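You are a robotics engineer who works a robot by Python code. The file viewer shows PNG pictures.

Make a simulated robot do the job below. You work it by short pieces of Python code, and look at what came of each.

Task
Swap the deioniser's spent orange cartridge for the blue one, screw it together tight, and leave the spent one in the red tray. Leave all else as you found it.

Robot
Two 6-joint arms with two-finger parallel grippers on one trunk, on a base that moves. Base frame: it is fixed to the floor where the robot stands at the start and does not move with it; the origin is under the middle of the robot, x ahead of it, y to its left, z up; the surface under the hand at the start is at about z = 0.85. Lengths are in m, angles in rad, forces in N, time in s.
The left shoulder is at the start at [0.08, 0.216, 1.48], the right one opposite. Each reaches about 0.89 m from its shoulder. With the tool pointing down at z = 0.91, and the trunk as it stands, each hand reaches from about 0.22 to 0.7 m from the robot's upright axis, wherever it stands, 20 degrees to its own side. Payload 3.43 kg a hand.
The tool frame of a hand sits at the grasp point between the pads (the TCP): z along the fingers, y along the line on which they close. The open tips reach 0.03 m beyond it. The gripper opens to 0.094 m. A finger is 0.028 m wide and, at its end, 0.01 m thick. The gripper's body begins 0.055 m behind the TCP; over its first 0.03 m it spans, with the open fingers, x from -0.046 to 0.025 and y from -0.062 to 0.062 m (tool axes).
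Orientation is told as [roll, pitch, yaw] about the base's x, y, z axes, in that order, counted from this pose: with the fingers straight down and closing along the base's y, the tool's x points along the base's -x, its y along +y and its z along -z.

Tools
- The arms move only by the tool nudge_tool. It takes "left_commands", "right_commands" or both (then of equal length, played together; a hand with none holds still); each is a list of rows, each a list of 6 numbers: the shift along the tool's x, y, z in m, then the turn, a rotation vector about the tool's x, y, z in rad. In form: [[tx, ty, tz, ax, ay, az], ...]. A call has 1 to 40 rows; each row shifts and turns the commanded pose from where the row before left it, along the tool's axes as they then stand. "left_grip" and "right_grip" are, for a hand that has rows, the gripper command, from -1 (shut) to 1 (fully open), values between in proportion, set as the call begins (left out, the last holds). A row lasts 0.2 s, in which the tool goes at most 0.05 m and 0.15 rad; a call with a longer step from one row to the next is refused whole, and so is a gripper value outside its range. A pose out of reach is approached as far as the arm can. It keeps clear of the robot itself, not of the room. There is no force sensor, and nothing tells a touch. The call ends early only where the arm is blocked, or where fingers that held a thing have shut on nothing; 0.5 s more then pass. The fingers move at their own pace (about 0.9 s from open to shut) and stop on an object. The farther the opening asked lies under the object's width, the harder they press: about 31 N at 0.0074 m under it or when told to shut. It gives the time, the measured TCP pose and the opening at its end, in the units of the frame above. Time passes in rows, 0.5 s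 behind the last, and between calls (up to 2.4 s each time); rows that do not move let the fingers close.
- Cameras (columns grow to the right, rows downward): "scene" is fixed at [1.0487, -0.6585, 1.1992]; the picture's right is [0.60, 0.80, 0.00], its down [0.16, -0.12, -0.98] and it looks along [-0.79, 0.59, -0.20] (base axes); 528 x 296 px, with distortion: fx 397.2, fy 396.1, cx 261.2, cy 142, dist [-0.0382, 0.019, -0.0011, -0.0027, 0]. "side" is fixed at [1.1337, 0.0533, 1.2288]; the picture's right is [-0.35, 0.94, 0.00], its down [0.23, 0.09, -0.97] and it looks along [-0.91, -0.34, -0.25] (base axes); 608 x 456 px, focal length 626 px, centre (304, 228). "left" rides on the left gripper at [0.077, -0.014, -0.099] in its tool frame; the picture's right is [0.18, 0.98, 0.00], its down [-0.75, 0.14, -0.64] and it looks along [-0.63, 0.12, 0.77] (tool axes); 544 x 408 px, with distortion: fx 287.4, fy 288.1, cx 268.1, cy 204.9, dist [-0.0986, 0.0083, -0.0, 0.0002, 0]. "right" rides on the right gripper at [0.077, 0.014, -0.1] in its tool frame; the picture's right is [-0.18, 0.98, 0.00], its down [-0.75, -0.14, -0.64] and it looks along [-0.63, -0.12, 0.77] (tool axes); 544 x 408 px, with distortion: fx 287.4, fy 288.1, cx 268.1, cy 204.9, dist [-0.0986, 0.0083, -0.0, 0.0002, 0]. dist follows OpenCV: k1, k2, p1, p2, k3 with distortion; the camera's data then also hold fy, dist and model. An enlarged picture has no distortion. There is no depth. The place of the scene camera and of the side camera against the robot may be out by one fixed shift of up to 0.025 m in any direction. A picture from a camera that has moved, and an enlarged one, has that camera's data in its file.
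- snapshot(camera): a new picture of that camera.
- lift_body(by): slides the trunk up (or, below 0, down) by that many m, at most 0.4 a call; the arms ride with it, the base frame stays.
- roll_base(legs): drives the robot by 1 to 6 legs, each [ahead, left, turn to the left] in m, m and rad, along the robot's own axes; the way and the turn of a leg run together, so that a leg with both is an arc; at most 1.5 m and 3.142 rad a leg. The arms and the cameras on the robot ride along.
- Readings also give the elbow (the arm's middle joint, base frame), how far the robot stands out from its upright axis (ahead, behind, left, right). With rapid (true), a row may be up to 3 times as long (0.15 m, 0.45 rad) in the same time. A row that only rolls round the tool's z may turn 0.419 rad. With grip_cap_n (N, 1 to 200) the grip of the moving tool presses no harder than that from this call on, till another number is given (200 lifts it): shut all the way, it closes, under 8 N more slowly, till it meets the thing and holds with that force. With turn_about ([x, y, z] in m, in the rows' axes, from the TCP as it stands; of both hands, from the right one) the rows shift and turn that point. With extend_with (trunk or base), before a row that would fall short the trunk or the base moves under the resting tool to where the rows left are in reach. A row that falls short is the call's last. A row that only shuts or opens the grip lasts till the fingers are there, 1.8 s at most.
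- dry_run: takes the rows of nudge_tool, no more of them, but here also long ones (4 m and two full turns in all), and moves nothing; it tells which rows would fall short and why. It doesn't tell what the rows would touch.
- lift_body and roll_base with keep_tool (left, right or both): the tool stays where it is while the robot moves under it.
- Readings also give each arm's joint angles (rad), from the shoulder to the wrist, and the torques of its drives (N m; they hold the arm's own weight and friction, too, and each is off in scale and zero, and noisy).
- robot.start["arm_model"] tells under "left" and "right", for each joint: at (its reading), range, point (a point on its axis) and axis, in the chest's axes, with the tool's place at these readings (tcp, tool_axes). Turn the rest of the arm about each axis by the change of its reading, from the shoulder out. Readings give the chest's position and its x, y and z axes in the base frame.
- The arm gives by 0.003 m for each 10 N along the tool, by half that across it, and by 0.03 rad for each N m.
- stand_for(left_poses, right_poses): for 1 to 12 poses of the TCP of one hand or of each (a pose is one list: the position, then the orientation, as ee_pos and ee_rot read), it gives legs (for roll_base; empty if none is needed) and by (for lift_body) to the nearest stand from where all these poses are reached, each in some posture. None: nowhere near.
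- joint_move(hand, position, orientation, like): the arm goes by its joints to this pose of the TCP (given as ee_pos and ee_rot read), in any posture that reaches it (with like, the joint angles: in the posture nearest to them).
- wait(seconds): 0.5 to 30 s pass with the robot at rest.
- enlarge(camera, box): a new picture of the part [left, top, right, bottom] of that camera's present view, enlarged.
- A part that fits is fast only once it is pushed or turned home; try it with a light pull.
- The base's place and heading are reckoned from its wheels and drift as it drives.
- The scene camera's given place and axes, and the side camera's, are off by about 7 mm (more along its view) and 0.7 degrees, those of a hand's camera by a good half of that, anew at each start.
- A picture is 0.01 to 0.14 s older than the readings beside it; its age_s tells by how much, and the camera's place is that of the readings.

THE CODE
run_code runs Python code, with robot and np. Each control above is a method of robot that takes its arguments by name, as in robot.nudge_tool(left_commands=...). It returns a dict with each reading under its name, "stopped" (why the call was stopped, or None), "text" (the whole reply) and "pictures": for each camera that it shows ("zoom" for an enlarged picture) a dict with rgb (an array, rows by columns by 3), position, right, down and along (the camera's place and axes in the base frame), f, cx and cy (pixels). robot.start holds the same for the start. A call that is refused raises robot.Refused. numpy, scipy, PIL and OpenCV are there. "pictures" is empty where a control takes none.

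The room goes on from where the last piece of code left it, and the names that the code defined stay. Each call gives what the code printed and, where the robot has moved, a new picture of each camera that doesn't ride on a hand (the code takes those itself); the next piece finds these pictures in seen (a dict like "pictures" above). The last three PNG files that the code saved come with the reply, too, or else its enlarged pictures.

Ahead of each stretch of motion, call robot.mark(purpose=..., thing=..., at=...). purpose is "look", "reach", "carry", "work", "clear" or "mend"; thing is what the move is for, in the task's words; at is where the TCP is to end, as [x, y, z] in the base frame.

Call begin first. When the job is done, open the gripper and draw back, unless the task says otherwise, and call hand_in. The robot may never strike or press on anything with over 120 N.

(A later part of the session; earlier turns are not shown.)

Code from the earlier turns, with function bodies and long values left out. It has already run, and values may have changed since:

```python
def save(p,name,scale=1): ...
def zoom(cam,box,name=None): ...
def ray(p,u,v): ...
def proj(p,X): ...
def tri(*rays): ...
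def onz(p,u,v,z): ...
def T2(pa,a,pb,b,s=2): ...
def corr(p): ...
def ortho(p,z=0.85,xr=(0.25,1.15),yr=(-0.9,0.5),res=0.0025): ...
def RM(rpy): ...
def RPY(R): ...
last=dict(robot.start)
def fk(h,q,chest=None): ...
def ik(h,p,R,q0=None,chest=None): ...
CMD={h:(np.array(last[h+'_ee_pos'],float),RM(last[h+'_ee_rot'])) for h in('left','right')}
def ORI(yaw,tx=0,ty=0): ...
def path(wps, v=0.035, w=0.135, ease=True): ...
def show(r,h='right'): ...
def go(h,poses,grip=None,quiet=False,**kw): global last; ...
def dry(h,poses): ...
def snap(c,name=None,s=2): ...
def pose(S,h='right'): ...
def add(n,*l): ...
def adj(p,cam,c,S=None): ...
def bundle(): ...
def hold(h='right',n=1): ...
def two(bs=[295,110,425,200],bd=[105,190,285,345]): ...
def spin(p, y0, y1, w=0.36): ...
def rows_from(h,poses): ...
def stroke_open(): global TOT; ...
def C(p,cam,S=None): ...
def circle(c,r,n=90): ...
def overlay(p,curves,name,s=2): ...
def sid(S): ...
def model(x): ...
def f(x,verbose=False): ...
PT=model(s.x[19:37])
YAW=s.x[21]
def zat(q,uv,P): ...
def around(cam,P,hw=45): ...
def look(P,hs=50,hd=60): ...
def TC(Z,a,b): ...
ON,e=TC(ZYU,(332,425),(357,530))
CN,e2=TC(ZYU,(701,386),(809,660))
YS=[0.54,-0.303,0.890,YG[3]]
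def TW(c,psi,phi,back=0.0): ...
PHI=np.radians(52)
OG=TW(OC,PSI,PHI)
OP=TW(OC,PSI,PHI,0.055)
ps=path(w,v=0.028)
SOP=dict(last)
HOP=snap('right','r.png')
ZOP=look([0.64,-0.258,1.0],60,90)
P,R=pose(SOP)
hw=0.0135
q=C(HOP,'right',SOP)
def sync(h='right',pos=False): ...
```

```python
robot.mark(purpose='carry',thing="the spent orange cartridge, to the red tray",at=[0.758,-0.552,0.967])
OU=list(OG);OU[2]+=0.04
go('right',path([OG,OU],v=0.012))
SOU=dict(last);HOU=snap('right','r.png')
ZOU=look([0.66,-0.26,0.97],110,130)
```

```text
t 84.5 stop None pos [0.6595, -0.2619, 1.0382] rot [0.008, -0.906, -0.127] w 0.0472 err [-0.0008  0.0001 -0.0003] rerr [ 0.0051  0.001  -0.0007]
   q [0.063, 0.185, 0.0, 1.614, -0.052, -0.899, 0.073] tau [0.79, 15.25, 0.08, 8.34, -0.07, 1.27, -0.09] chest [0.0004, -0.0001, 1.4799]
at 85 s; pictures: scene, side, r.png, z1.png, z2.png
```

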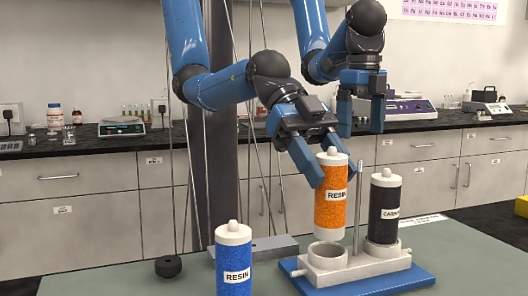

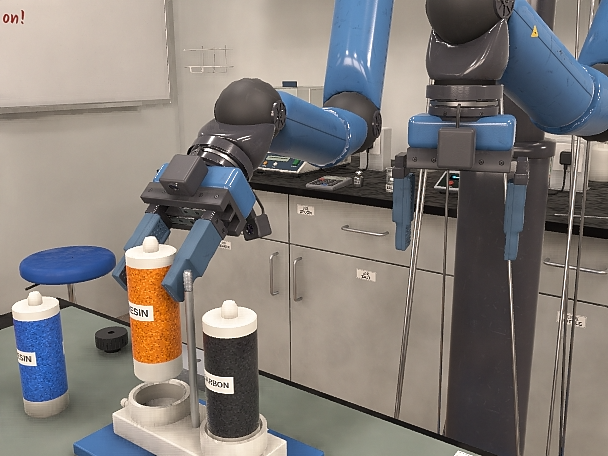

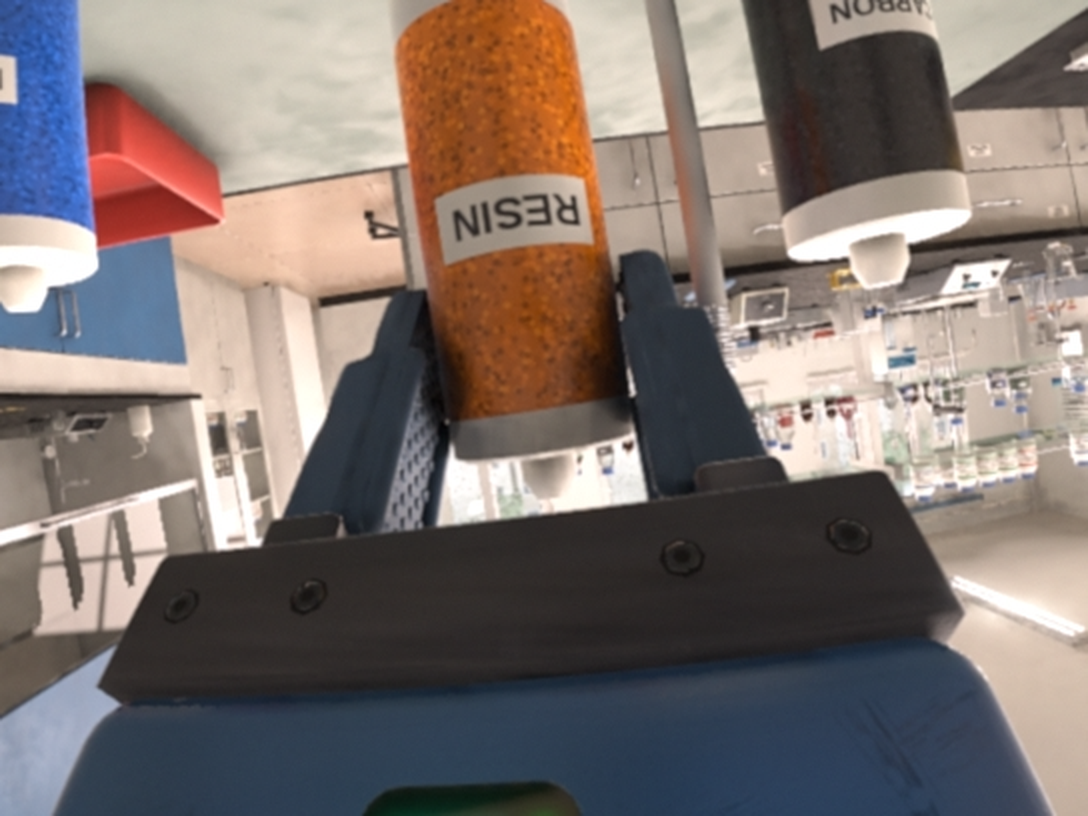

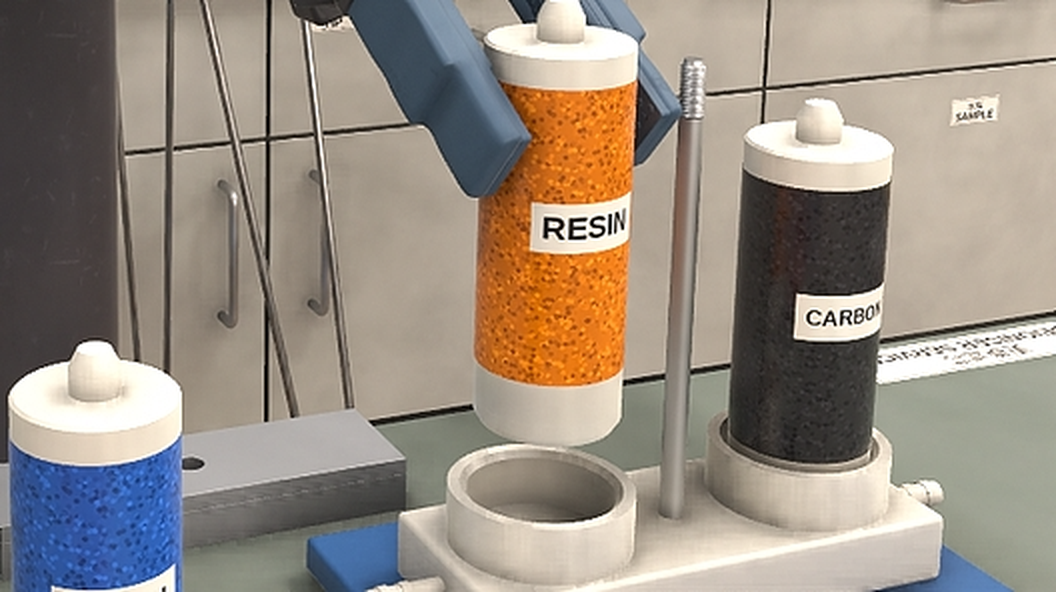

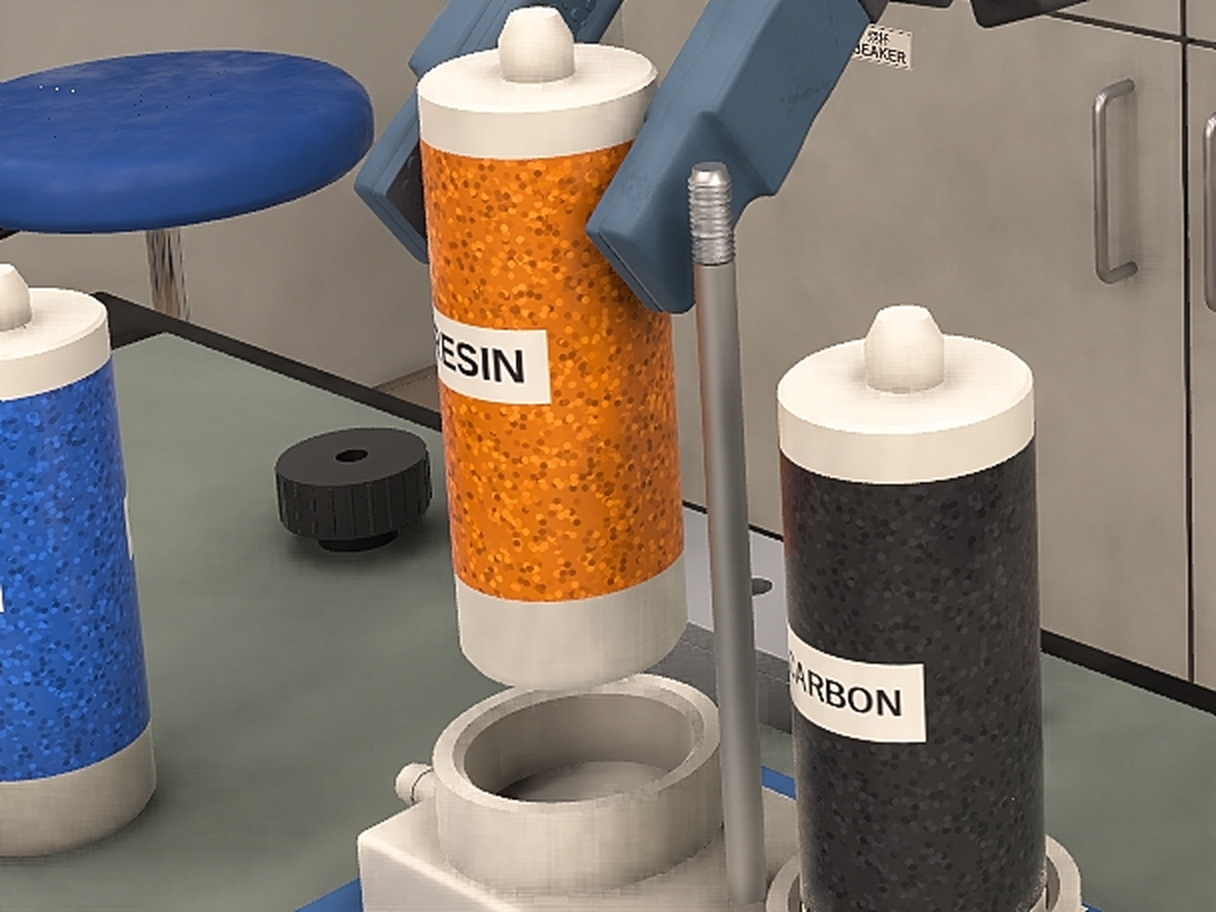

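```python
TC0=np.array([0.772,-0.556,0.955]);PSI2=-0.28
TD=TW(TC0,PSI2,PHI)
for dz in (0.1,0.12,0.13,0.14):
    print(dz,ik('right',np.array(TD[:3]),ORI(*TD[3:]),[0.5,0.78,0,0.86,0.25,-0.77,-0.33],chest=(np.array([0,0,1.4797-dz]),np.eye(3))))
TH=TW(TC0+[0,0,0.145],PSI2,PHI)
w=[OU,TW([0.68,-0.295,1.085],-0.14,PHI),TW([0.73,-0.42,1.112],-0.21,PHI),TH]
ps=path(w,v=0.03);q=None
for p,R in ps:
    q,e=ik('right',p,R,q);print(p,q,round(e,4))
dry('right',ps)
```

```text
0.1 (array([ 0.5083,  0.8044,  0.    ,  0.6819,  0.3142, -0.6151, -0.4016]), np.float64(3.4932359620556575e-13))
0.12 (array([ 0.5083,  0.7865,  0.    ,  0.7793,  0.2836, -0.6911, -0.3631]), np.float64(4.152427751752629e-10))
0.13 (array([ 0.5083,  0.7814, -0.    ,  0.8204,  0.2721, -0.7257, -0.3479]), np.float64(2.5676280140063287e-12))
0.14 (array([ 0.5083,  0.7782, -0.    ,  0.8577,  0.2622, -0.7587, -0.3346]), np.float64(8.991050466363444e-09))
[ 0.6606 -0.265   1.0476] [ 0.0705  0.189  -0.      1.6322 -0.0513 -0.9147  0.0631] 0.0
[ 0.6617 -0.2719  1.0656] [ 0.0848  0.2016  0.      1.6722 -0.0401 -0.9668  0.0485] 0.0
[ 0.6651 -0.2866  1.09  ] [ 0.1148  0.2297 -0.      1.7124 -0.0194 -1.0345  0.0229] 0.0
[ 0.6724 -0.3107  1.1037] [ 0.1621  0.2676 -0.      1.7034  0.0105 -1.0633 -0.0123] 0.0
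[ 0.6829 -0.3363  1.1118] [ 0.2089  0.3136  0.      1.6629  0.0392 -1.0697 -0.0458] 0.0
[ 0.6943 -0.3622  1.1174] [ 0.2528  0.3631 -0.      1.6067  0.0658 -1.0643 -0.077 ] 0.0
[ 0.7056 -0.3885  1.121 ] [ 0.2944  0.4142 -0.      1.5389  0.0908 -1.0495 -0.107 ] 0.0
[ 0.7162 -0.4153  1.1225] [ 0.3344  0.4653  0.      1.4614  0.1155 -1.0258 -0.1375] 0.0
[ 0.7257 -0.4426  1.1223] [ 0.3731  0.5169 -0.      1.3755  0.1405 -0.9946 -0.1694] 0.0
[ 0.7348 -0.47    1.1214] [ 0.4098  0.5721 -0.      1.279   0.1656 -0.957  -0.2023] 0.0
[ 0.7434 -0.4975  1.1194] [ 0.4446  0.6317  0.      1.1686  0.1919 -0.9105 -0.2378] 0.0
[ 0.7515 -0.525   1.1158] [ 0.4774  0.6981  0.      1.0385  0.2213 -0.852  -0.2782] 0.0
[ 0.7567 -0.5432  1.1125] [ 0.4983  0.7481 -0.      0.9361  0.2444 -0.8037 -0.31  ] 0.0
[ 0.7591 -0.5523  1.1105] [ 0.5085  0.7759  0.      0.8781  0.2578 -0.7757 -0.3282] 0.0
every row is in reach
at 85 s; pictures: scene, side
```

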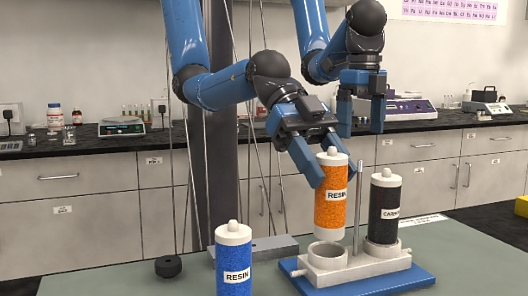

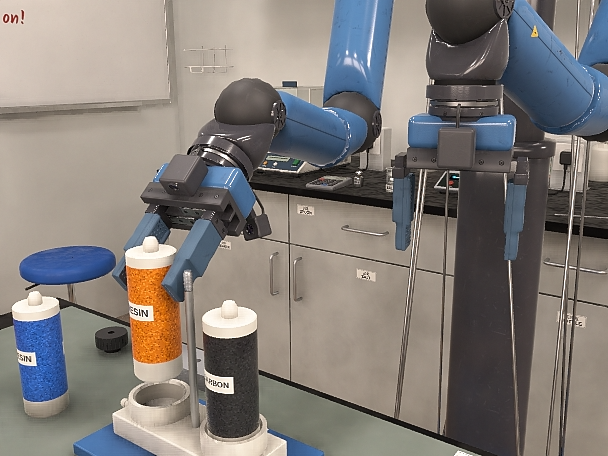

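```python
TH=TW(TC0+[0,0,0.125],PSI2,PHI)
w=[OU,TW([0.68,-0.295,1.078],-0.14,PHI),TW([0.733,-0.42,1.10],-0.21,PHI),TH]
robot.mark(purpose='carry',thing="the spent orange cartridge, to the red tray",at=[float(v) for v in TD[:3]])
go('right',path(w,v=0.03))
STH=dict(last);HTH=snap('right','r.png');snap('left','l.png',1)
```

```text
t 87.9 stop None pos [0.7597, -0.5524, 1.0899] rot [-0.001, -0.909, -0.281] w 0.0472 err [ 0.0006 -0.0001 -0.0006] rerr [-0.001  -0.0012 -0.0018]
   q [0.508, 0.78, 0.0, 0.812, 0.274, -0.716, -0.351] tau [0.36, 24.34, -0.03, 8.61, 0.21, 1.1, 0.01] chest [0.0013, -0.0001, 1.4792]
at 88 s; pictures: scene, side, r.png, l.png
```

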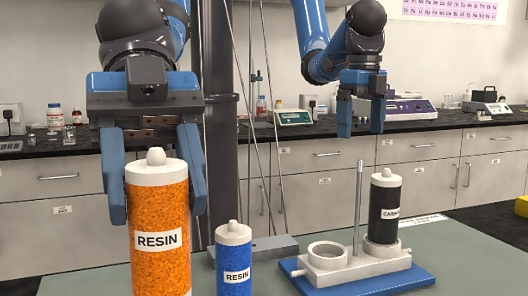

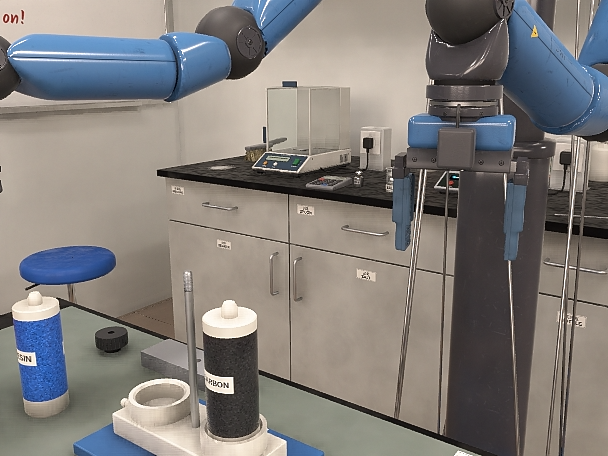

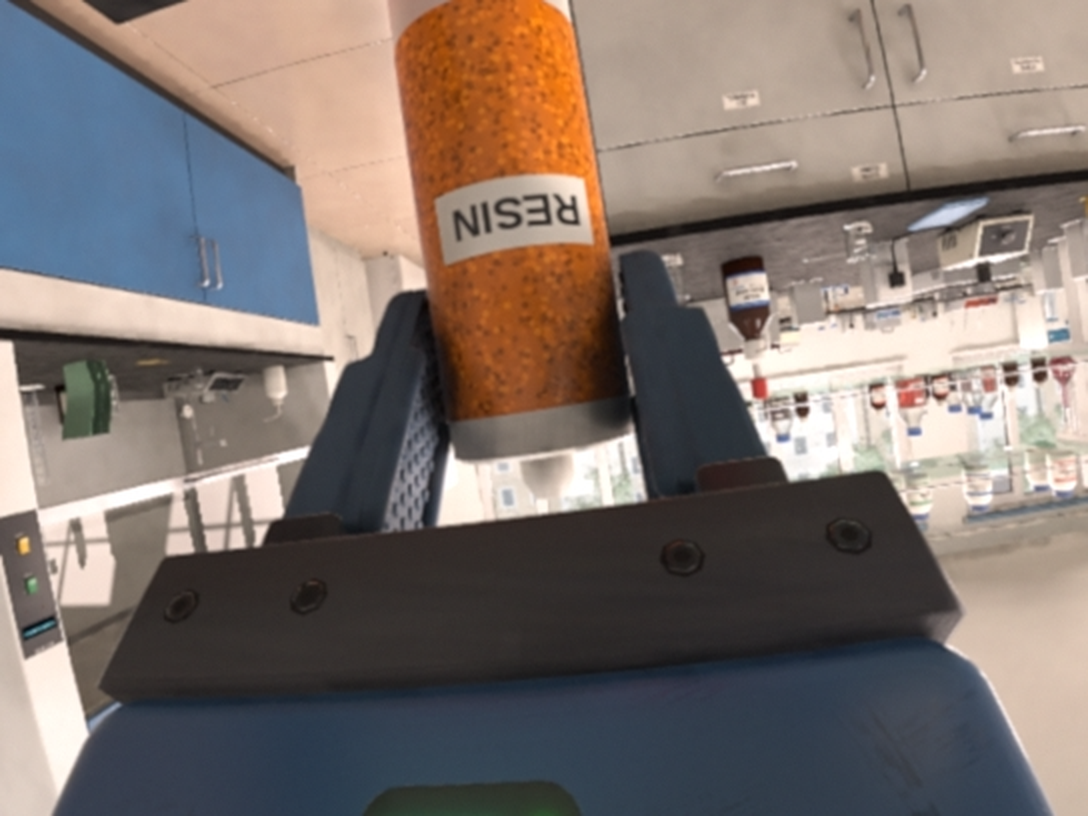

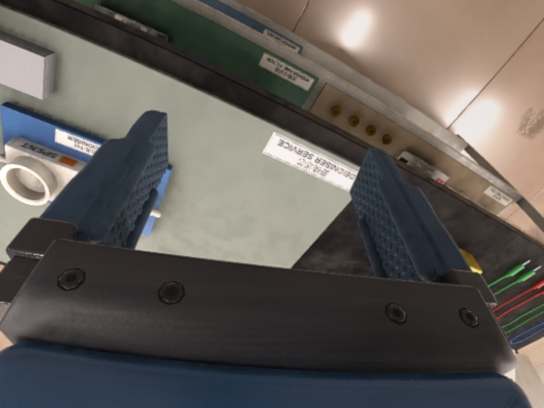

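```python
def lift(by):
    global last
    r=robot.lift_body(by=by);last=r
    for h in CMD: CMD[h]=(CMD[h][0]+[0,0,by],CMD[h][1])
    show(r);return r
lift(-0.11)
STL=dict(last);HTL=snap('right','r.png');snap('left','l.png',1)
```

```text
t 89.8 stop None pos [0.7598, -0.5512, 0.9808] rot [0.001, -0.909, -0.281] w 0.0472 err [0.0007 0.0011 0.0003] rerr [ 0.0002 -0.0015 -0.0002]
   q [0.506, 0.778, 0.0, 0.813, 0.274, -0.717, -0.349] tau [0.72, 24.48, -0.02, 8.3, 0.34, 1.27, -0.12] chest [0.0007, -0.0001, 1.3689]
at 90 s; pictures: scene, side, r.png, l.png
```

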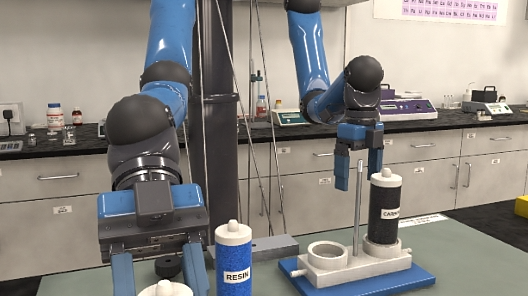

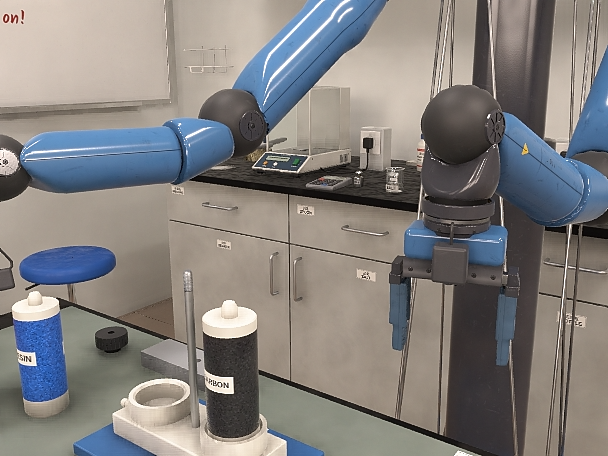

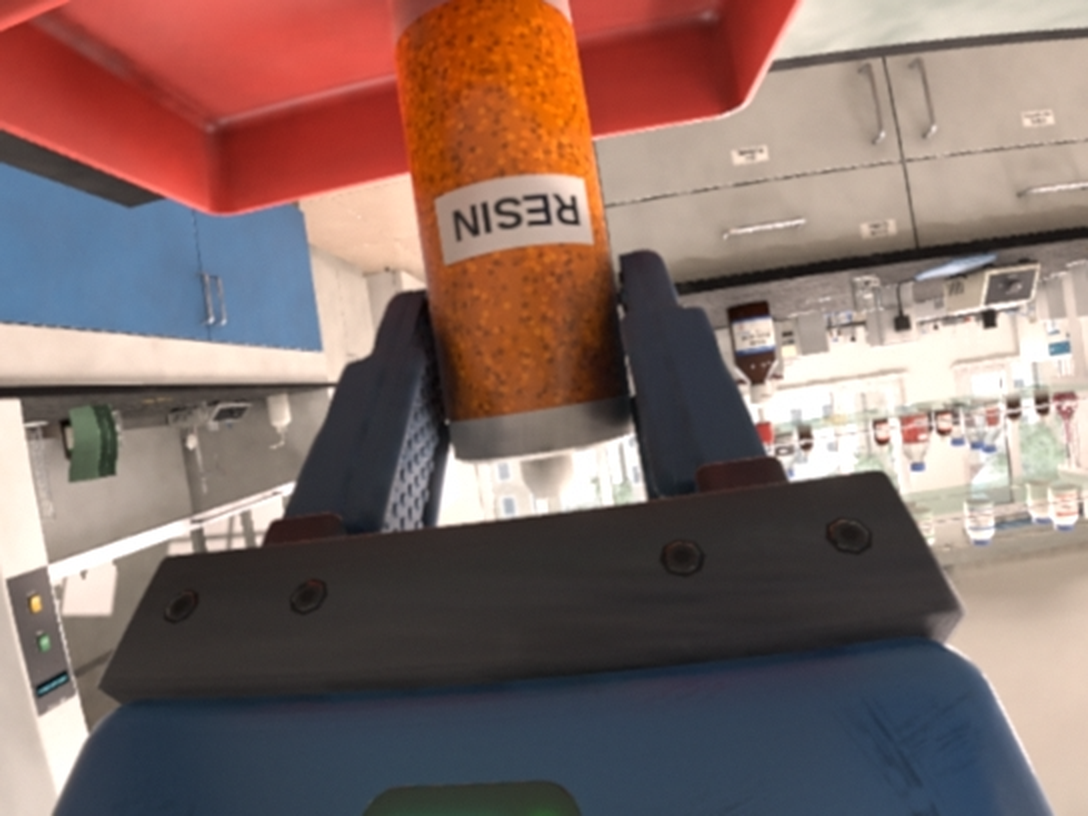

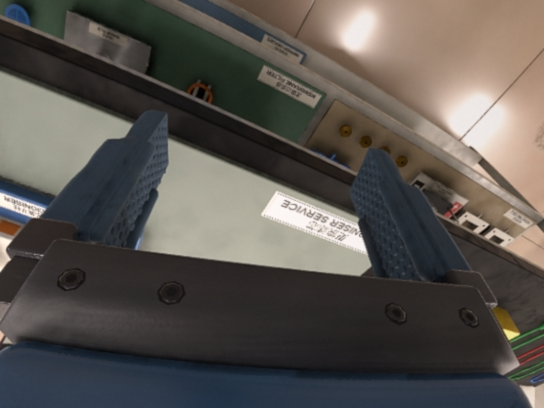

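```python
q=C(HTL,'right',STL)
print(onz(q,215/2,214/2,0.90),onz(q,742/2,108/2,0.90),onz(q,212/2,127/2,0.862))
R=CMD['right'][1]
go('right',[(np.array([TD[0],TD[1],TD[2]+d]),R) for d in (0.009,0.003,-0.0008)])
HTD=snap('right','r.png')
```

```text
[ 0.7957 -0.681   0.9   ] [ 0.8493 -0.4952  0.9   ] [ 0.8022 -0.685   0.862 ]
t 90.7 stop None pos [0.7605, -0.5521, 0.9674] rot [0.005, -0.909, -0.281] w 0.0472 err [0.0014 0.0002 0.0027] rerr [ 0.0026 -0.0022  0.0029]
   q [0.508, 0.791, 0.0, 0.744, 0.297, -0.66, -0.377] tau [0.89, 22.15, 0.1, 7.26, 0.24, 0.78, -0.16] chest [0.0006, 0.0002, 1.369]
at 91 s; pictures: scene, side, r.png
```

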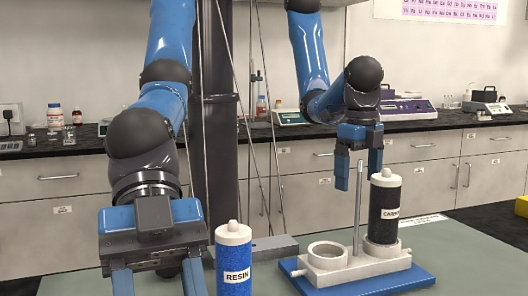

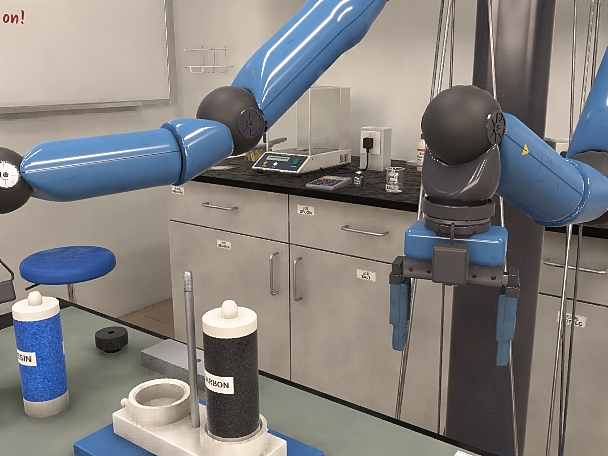

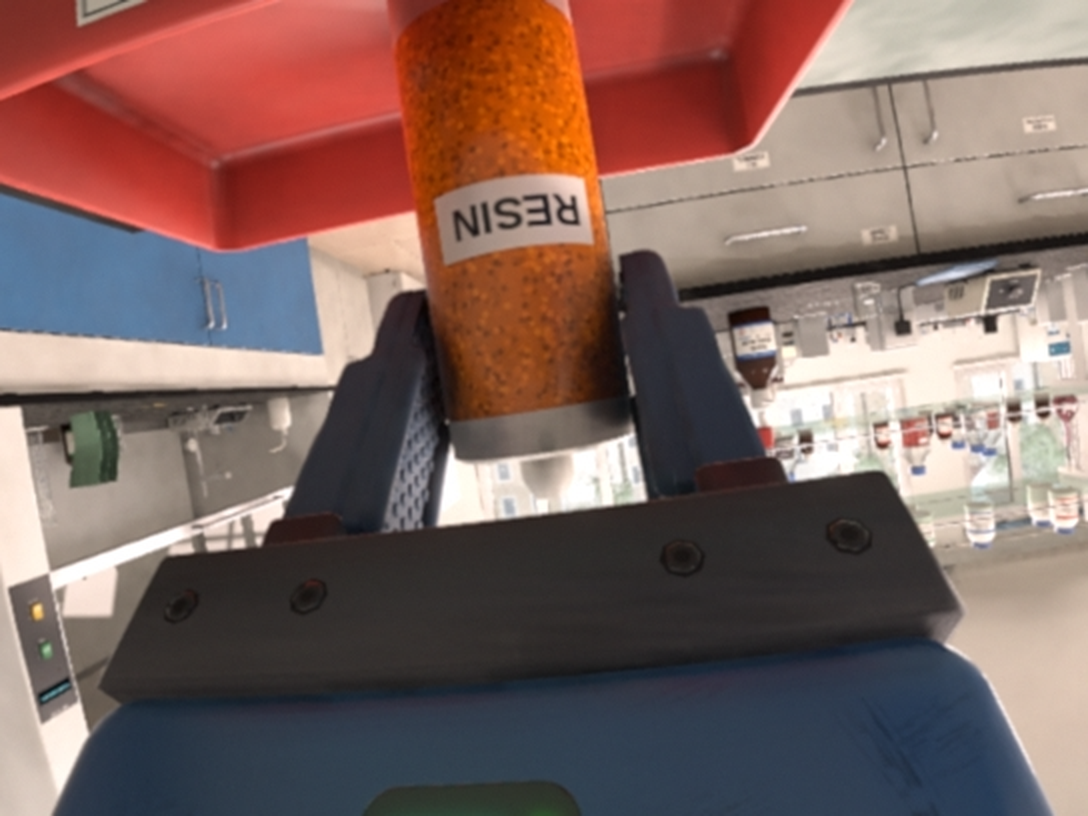

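```python
A=np.array([np.cos(YAW),np.sin(YAW),0]);L=np.array([-A[1],A[0],0]);Zv=np.array([0,0,1.])
BC=np.array([PT['blue'][0]+0.0004,PT['blue'][1]-0.0003,0.988-0.0351])
BG=TW(BC,PSI2,PHI)
cur=list(CMD['right'][0])+TD[3:]
w=[cur,TW(TC0-0.06*A+0.022*Zv,PSI2,PHI),TW(BC+0.02*A-0.07*L+0.07*Zv,PSI2,PHI),TW(BC-0.018*A-0.006*L+0.062*Zv,PSI2,PHI),TW(BC-0.012*A+0.03*Zv,PSI2,PHI),BG]
ps=path(w,v=0.025);q=None
for p,R in ps:
    q,e=ik('right',p,R,q);c=p+0.017*R[:,2]-BC;print(np.array([c@A,c@L,c[2]]),q,round(e,4))
robot.mark(purpose='clear',thing="the spent orange cartridge in the red tray",at=[float(v) for v in cur[:3]])
go('right',hold(),grip=0.45)
HTR=snap('right','r.png')
```

```text
[ 0.1397 -0.1037  0.0036] [ 0.5138  0.7524  0.      0.8189  0.2881 -0.6979 -0.3689] 0.0
[ 0.1241 -0.1048  0.0087] [ 0.5218  0.6851  0.      0.9585  0.2747 -0.7696 -0.3504] 0.0
[ 0.1011 -0.1043  0.0176] [ 0.5306  0.6018  0.      1.1343  0.2606 -0.861  -0.3284] 0.0
[ 0.0795 -0.1011  0.0288] [ 0.5348  0.534   0.      1.2854  0.248  -0.9428 -0.3068] 0.0
[ 0.0604 -0.0955  0.0435] [ 0.5334  0.4824 -0.      1.4175  0.2339 -1.0207 -0.2821] 0.0
[ 0.0426 -0.0873  0.0583] [ 0.5263  0.439   0.      1.5361  0.2182 -1.0924 -0.2553] 0.0
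[ 0.0247 -0.0747  0.0692] [ 0.5095  0.3946 -0.      1.643   0.1976 -1.1504 -0.2244] 0.0
[ 0.0093 -0.0556  0.0696] [ 0.4761  0.346   0.      1.7198  0.1673 -1.1727 -0.1871] 0.0
[-0.0034 -0.0345  0.068 ] [ 0.4345  0.3034  0.      1.7789  0.1313 -1.1836 -0.1454] 0.0
[-0.0149 -0.0129  0.0649] [ 0.3883  0.2642 -0.      1.8255  0.092  -1.1866 -0.1014] 0.0
[-0.0158 -0.0021  0.0463] [ 0.363   0.2406 -0.      1.7968  0.0722 -1.1326 -0.0818] 0.0
[-0.0097  0.0005  0.0226] [ 0.3559  0.2359  0.      1.7254  0.0687 -1.0562 -0.0807] 0.0
[-0.0036  0.0005  0.0074] [ 0.3548  0.2419 -0.      1.6679  0.0698 -1.0047 -0.0836] 0.0
[0. 0. 0.] [ 0.3554  0.2474  0.      1.6366  0.0716 -0.9791 -0.0865] 0.0
t 91.6 stop None pos [0.7592, -0.5516, 0.9648] rot [0.008, -0.902, -0.286] w 0.068 err [0.0001 0.0007 0.0001] rerr [0.0063 0.004  0.0003]
   q [0.508, 0.794, 0.0, 0.737, 0.297, -0.663, -0.375] tau [0.6, 23.86, -0.07, 7.34, 0.23, 0.94, -0.08] chest [0.0007, 0.0001, 1.3689]
at 92 s; pictures: scene, side, r.png
```

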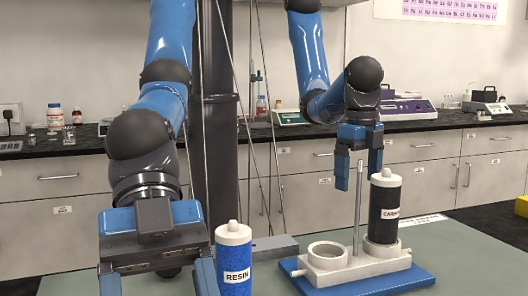

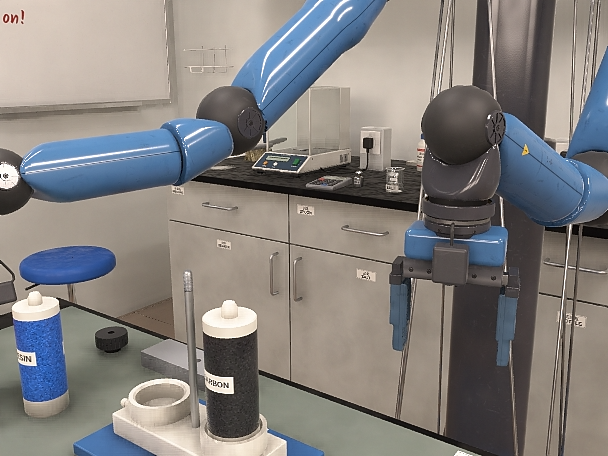

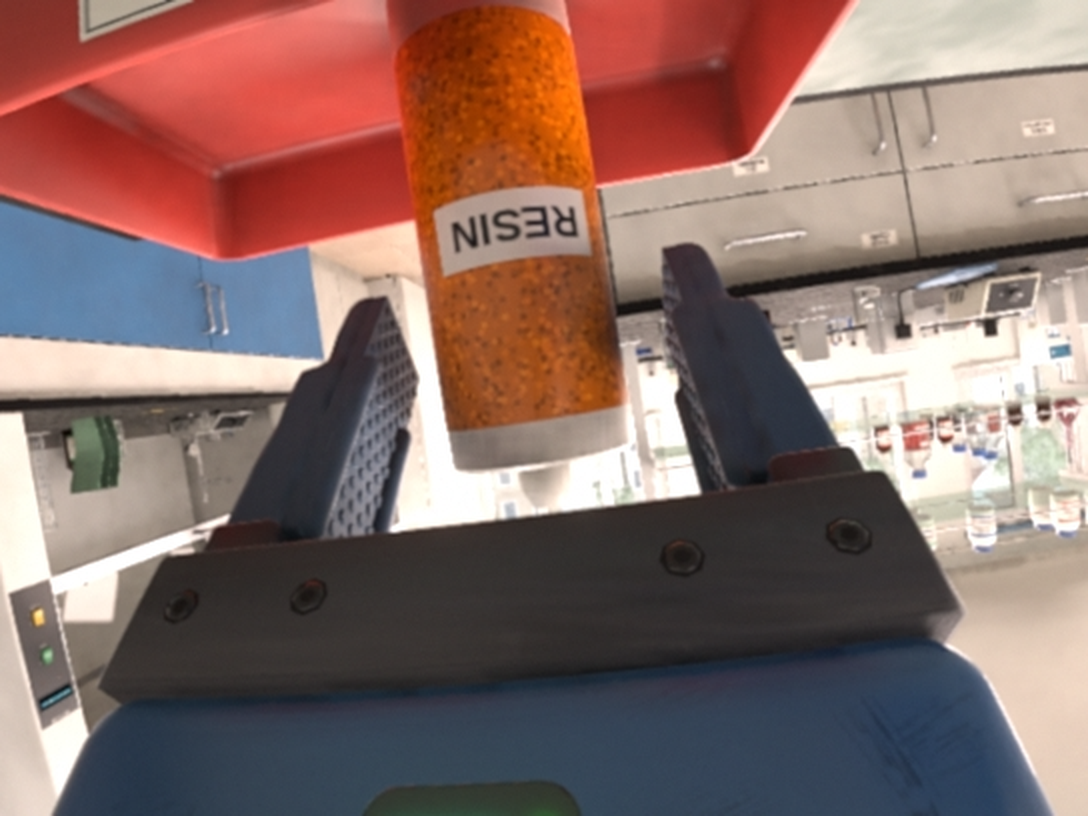

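```python
robot.mark(purpose='reach',thing="the blue cartridge",at=[float(v) for v in BG[:3]])
go('right',ps)
SB0=dict(last);HB0=snap('right','r.png')
ZB0=look([0.655,-0.41,0.95],80,100)
```

```text
t 94.8 stop None pos [0.6458, -0.4119, 0.9642] rot [0.008, -0.902, -0.286] w 0.068 err [-0.0005  0.0006  0.0008] rerr [0.0063 0.004  0.0003]
   q [0.356, 0.25, 0.0, 1.637, 0.075, -0.988, -0.084] tau [1.04, 14.47, 0.08, 8.0, 0.06, 0.92, -0.08] chest [0.0008, 0.0001, 1.3689]
at 95 s; pictures: scene, side, r.png, z1.png, z2.png
```

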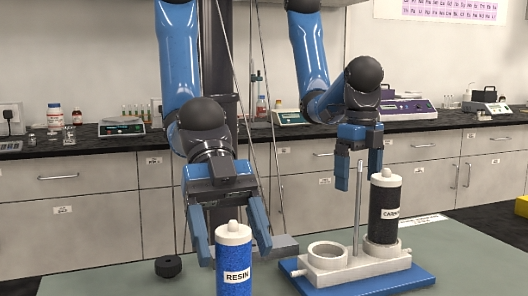

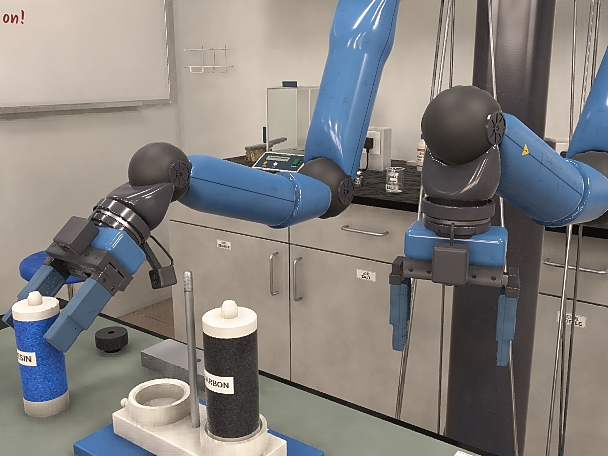

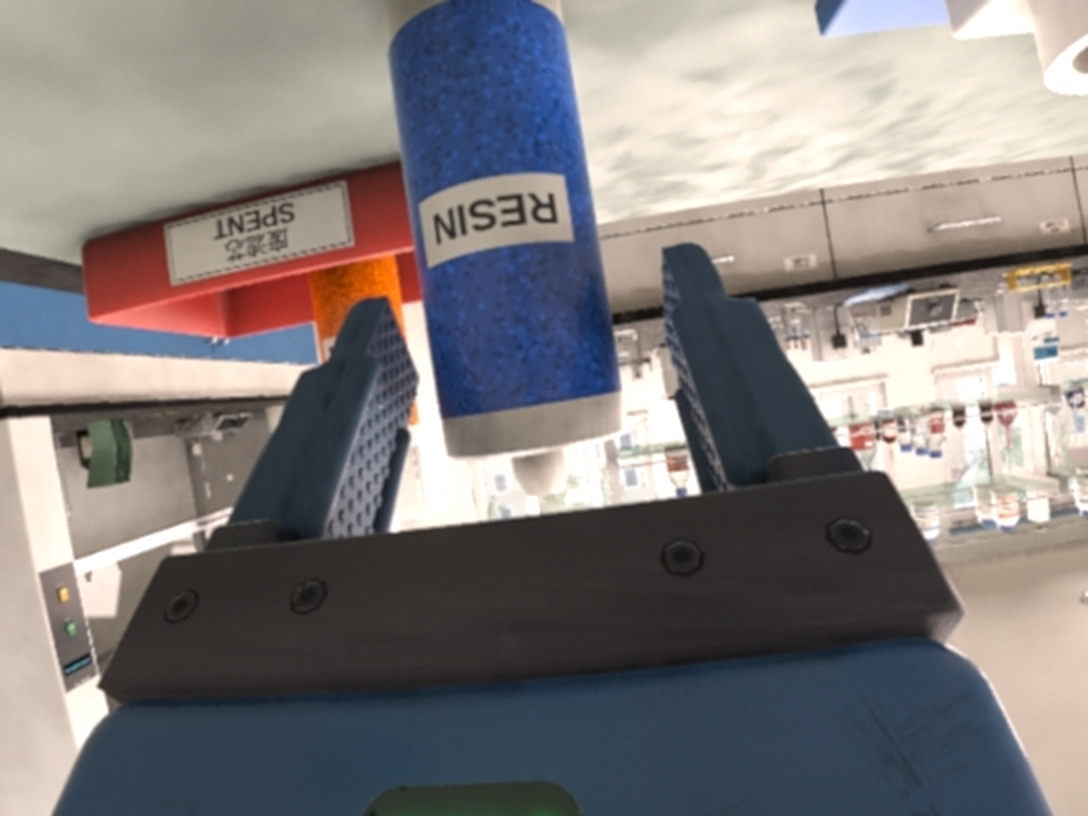

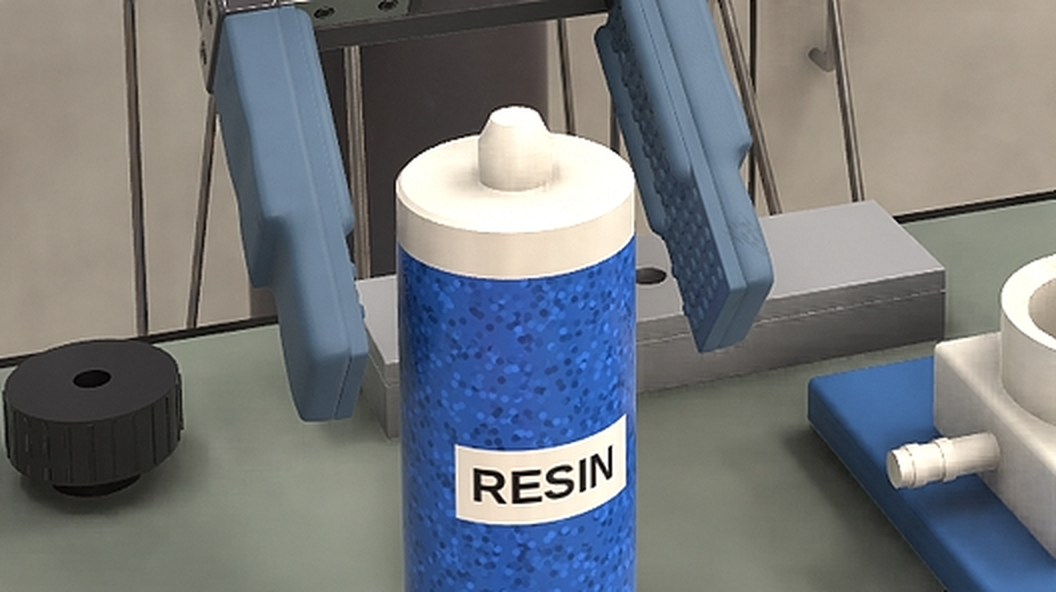

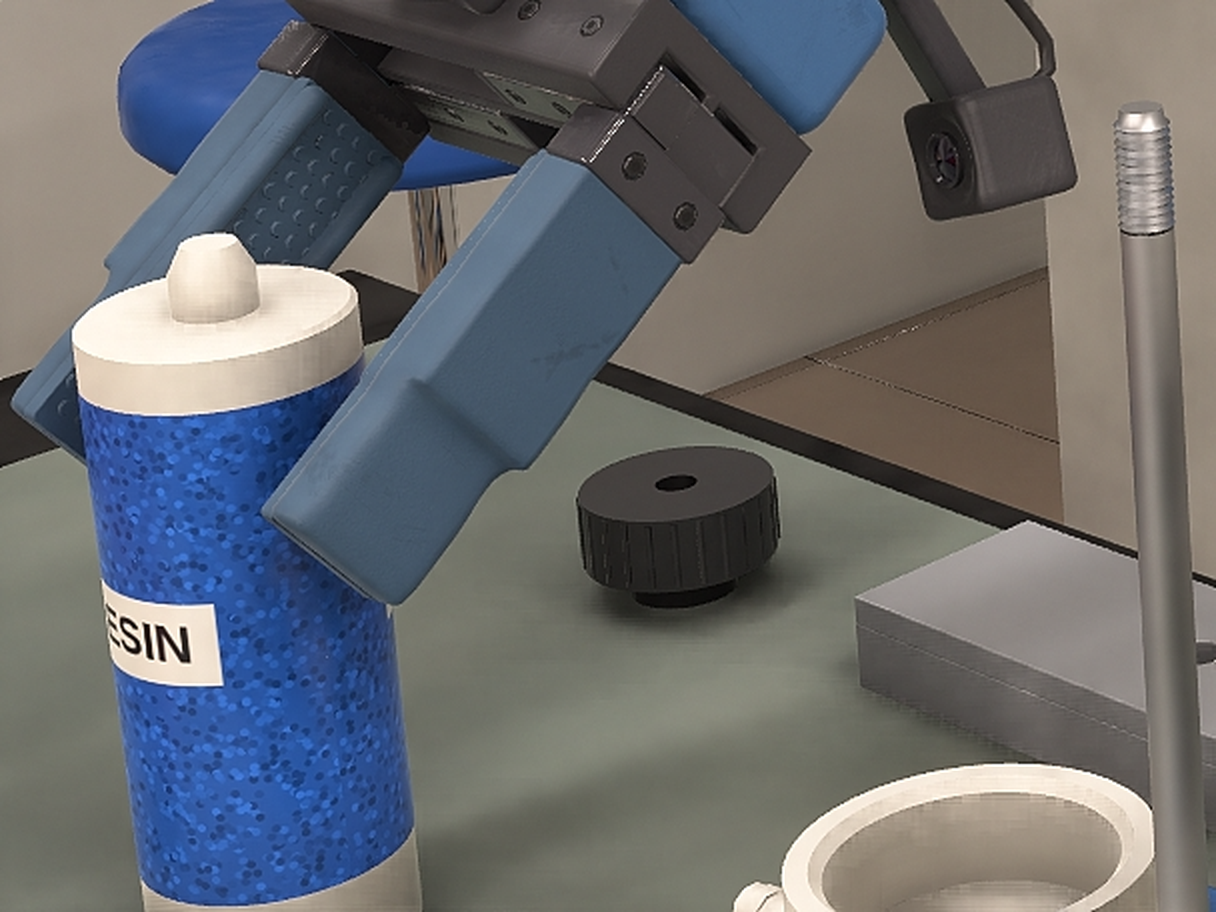

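```python
p=CMD['right'][0]-0.0019*L-0.0007*Zv
go('right',[(p,CMD['right'][1])])
go('right',hold(),grip=-1)
robot.mark(purpose='carry',thing="the blue cartridge, into the deioniser's socket",at=[float(v) for v in OG[:3]])
lift(0.11)
SB1=dict(last);HB1=snap('right','r.png')
```

```text
t 95.5 stop None pos [0.6459, -0.4149, 0.9638] rot [0.008, -0.902, -0.286] w 0.068 err [ 0.0002 -0.0006  0.0011] rerr [0.0063 0.004  0.0003]
   q [0.36, 0.25, 0.0, 1.637, 0.079, -0.986, -0.087] tau [0.87, 14.39, 0.11, 7.45, 0.17, 0.95, -0.1] chest [0.0008, 0.0001, 1.3689]
t 96.8 stop None pos [0.6461, -0.415, 0.964] rot [0.0, -0.906, -0.281] w 0.0463 err [ 0.0004 -0.0007  0.0013] rerr [ 0.0004  0.0015 -0.001 ]
   q [0.358, 0.25, 0.0, 1.635, 0.075, -0.983, -0.089] tau [0.61, 14.58, 0.0, 6.97, -0.05, 0.8, -0.08] chest [0.0005, 0.0, 1.3689]
t 98.7 stop None pos [0.6459, -0.4142, 1.073] rot [-0.001, -0.902, -0.28] w 0.0463 err [0.0002 0.0001 0.0003] rerr [ 0.0009  0.0055 -0.0008]
   q [0.358, 0.248, 0.0, 1.635, 0.073, -0.984, -0.089] tau [0.69, 16.71, 0.09, 8.63, 0.03, 1.16, -0.03] chest [0.0014, -0.0001, 1.4792]
at 99 s; pictures: scene, side, r.png
```

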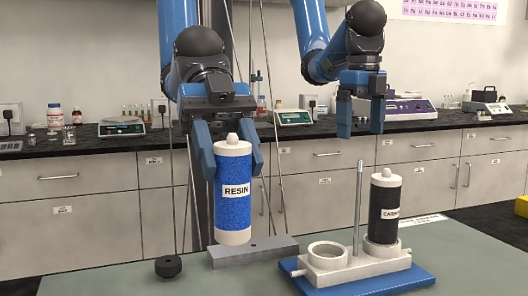

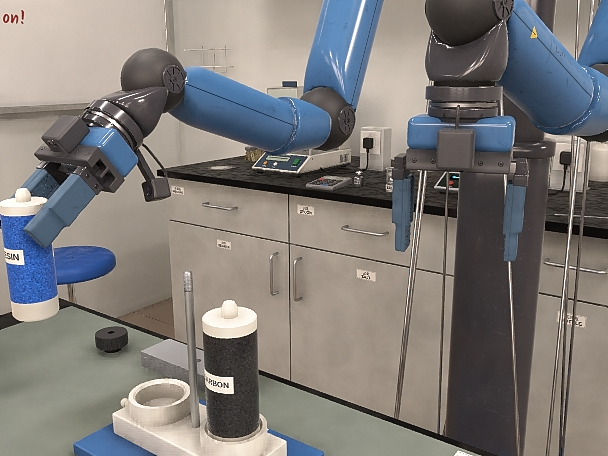

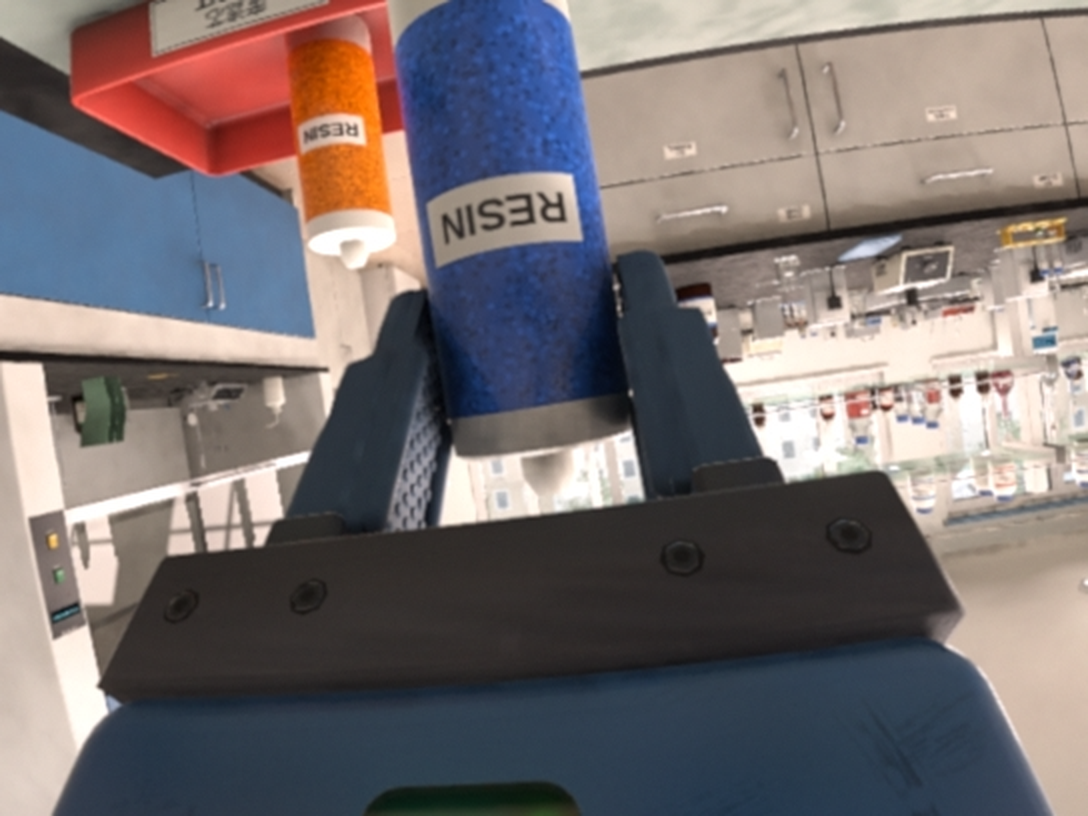

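```python
cur=list(CMD['right'][0])+BG[3:]
BU=list(OU);BU[0]-=0.0015
mid=list(OU);mid[0]-=0.003;mid[1]-=0.03;mid[2]=1.062
go('right',path([cur,mid,BU],v=0.028))
SBU=dict(last)
ZBU=look([0.66,-0.26,0.97],110,130)
```

```text
t 100.8 stop None pos [0.6581, -0.2622, 1.039] rot [0.001, -0.908, -0.12] w 0.0463 err [-0.0007 -0.0002  0.0005] rerr [ 0.0006 -0.0005  0.0008]
   q [0.065, 0.176, 0.0, 1.627, -0.052, -0.895, 0.066] tau [0.94, 15.35, 0.19, 8.68, 0.0, 1.18, -0.1] chest [0.0012, 0.0, 1.4793]
at 101 s; pictures: scene, side, z1.png, z2.png
```

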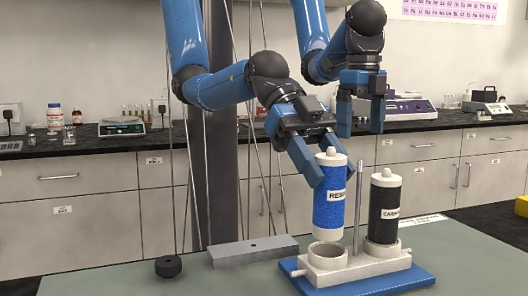

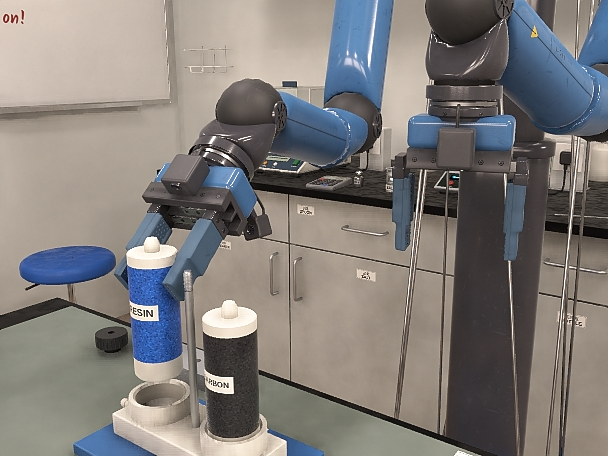

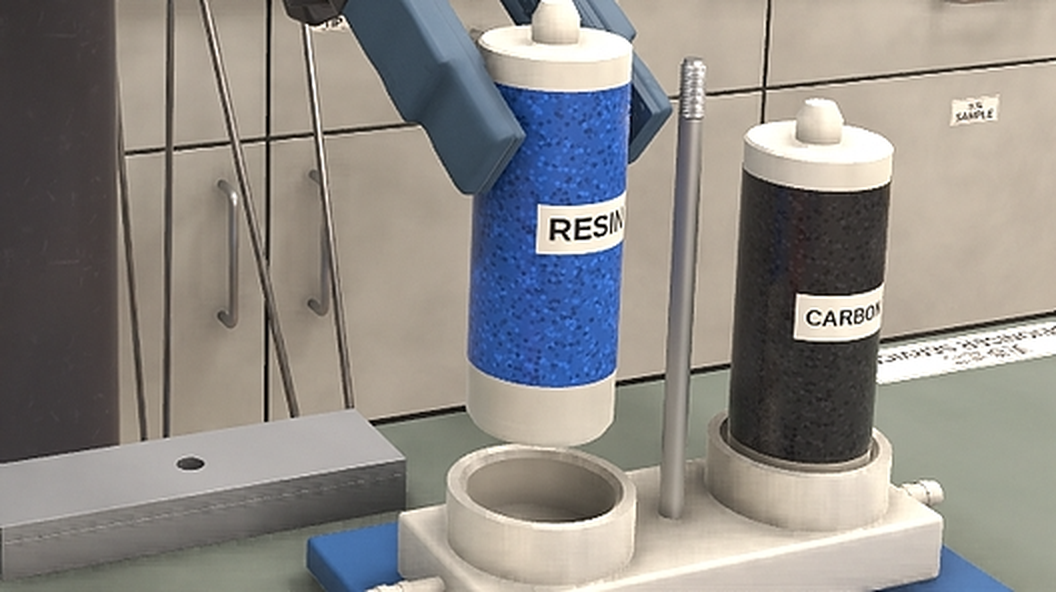

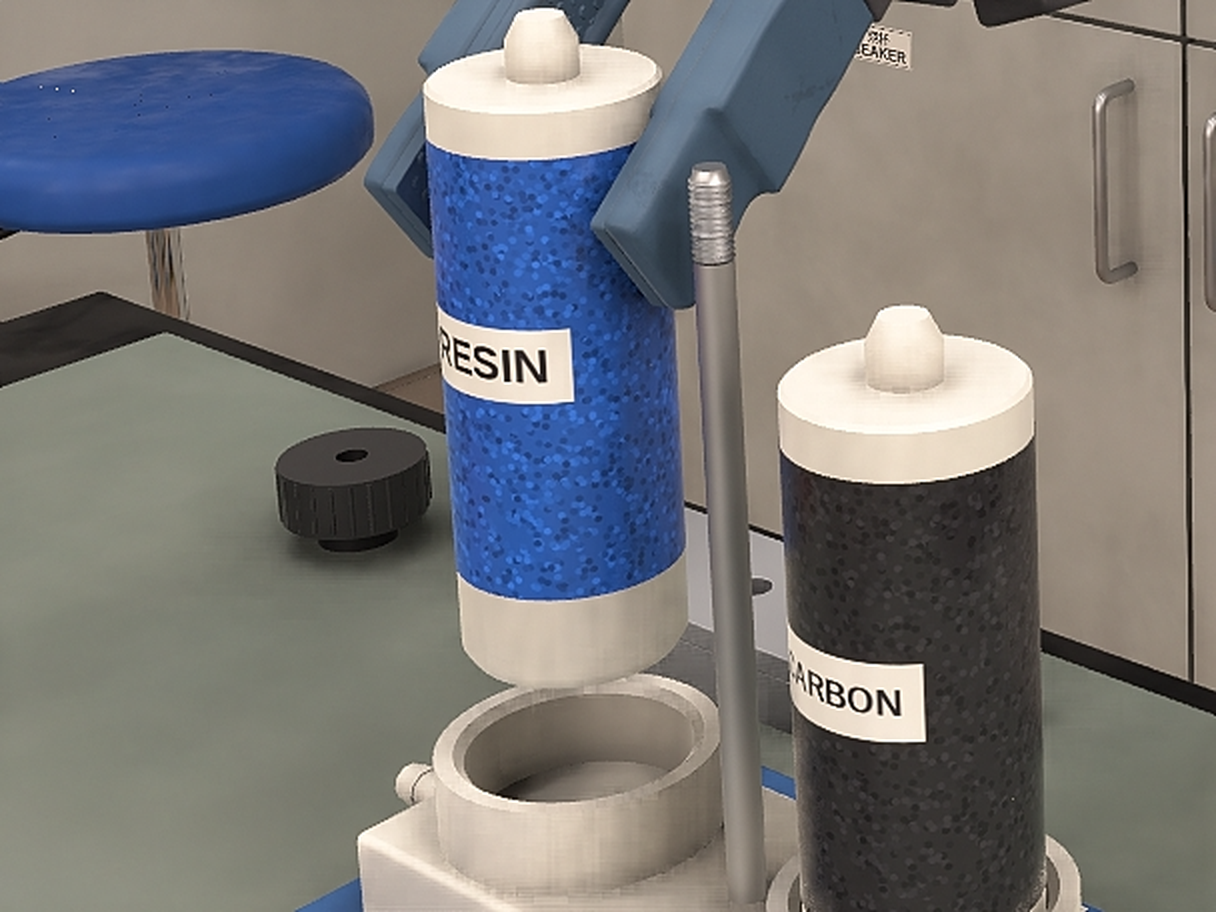

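```python
def XY(Z,a,b):
    o1,d1=ray(C(Z[0],'scene'),a[0]/2,a[1]/2);o2,d2=ray(C(Z[1],'side'),b[0]/2,b[1]/2)
    t=np.linalg.solve(np.c_[d1[:2],-d2[:2]],o2[:2]-o1[:2]);return np.r_[(o1+t[0]*d1),(o2+t[1]*d2)[2]]
print('blue foot',XY(ZBU,(541,385),(574,608)));print('orange foot',XY(ZOU,(548.5,385),(572.5,608)))
print('socket',XY(ZBU,(541.5,487),(577,743)))
print('blue top',XY(ZBU,(556,30),(542,62)));print('orange top',XY(ZOU,(561,30),(536.5,62)),ON)
```

```text
blue foot [ 0.672  -0.2633  0.9454  0.9415]
orange foot [ 0.6741 -0.2622  0.9458  0.9426]
socket [ 0.6739 -0.2634  0.9126  0.9124]
blue top [ 0.6718 -0.2622  1.0565  1.0559]
orange top [ 0.6737 -0.2621  1.0569  1.0565] [ 0.6732 -0.2631  1.0261]
at 101 s; pictures: none, as the robot has not moved
```

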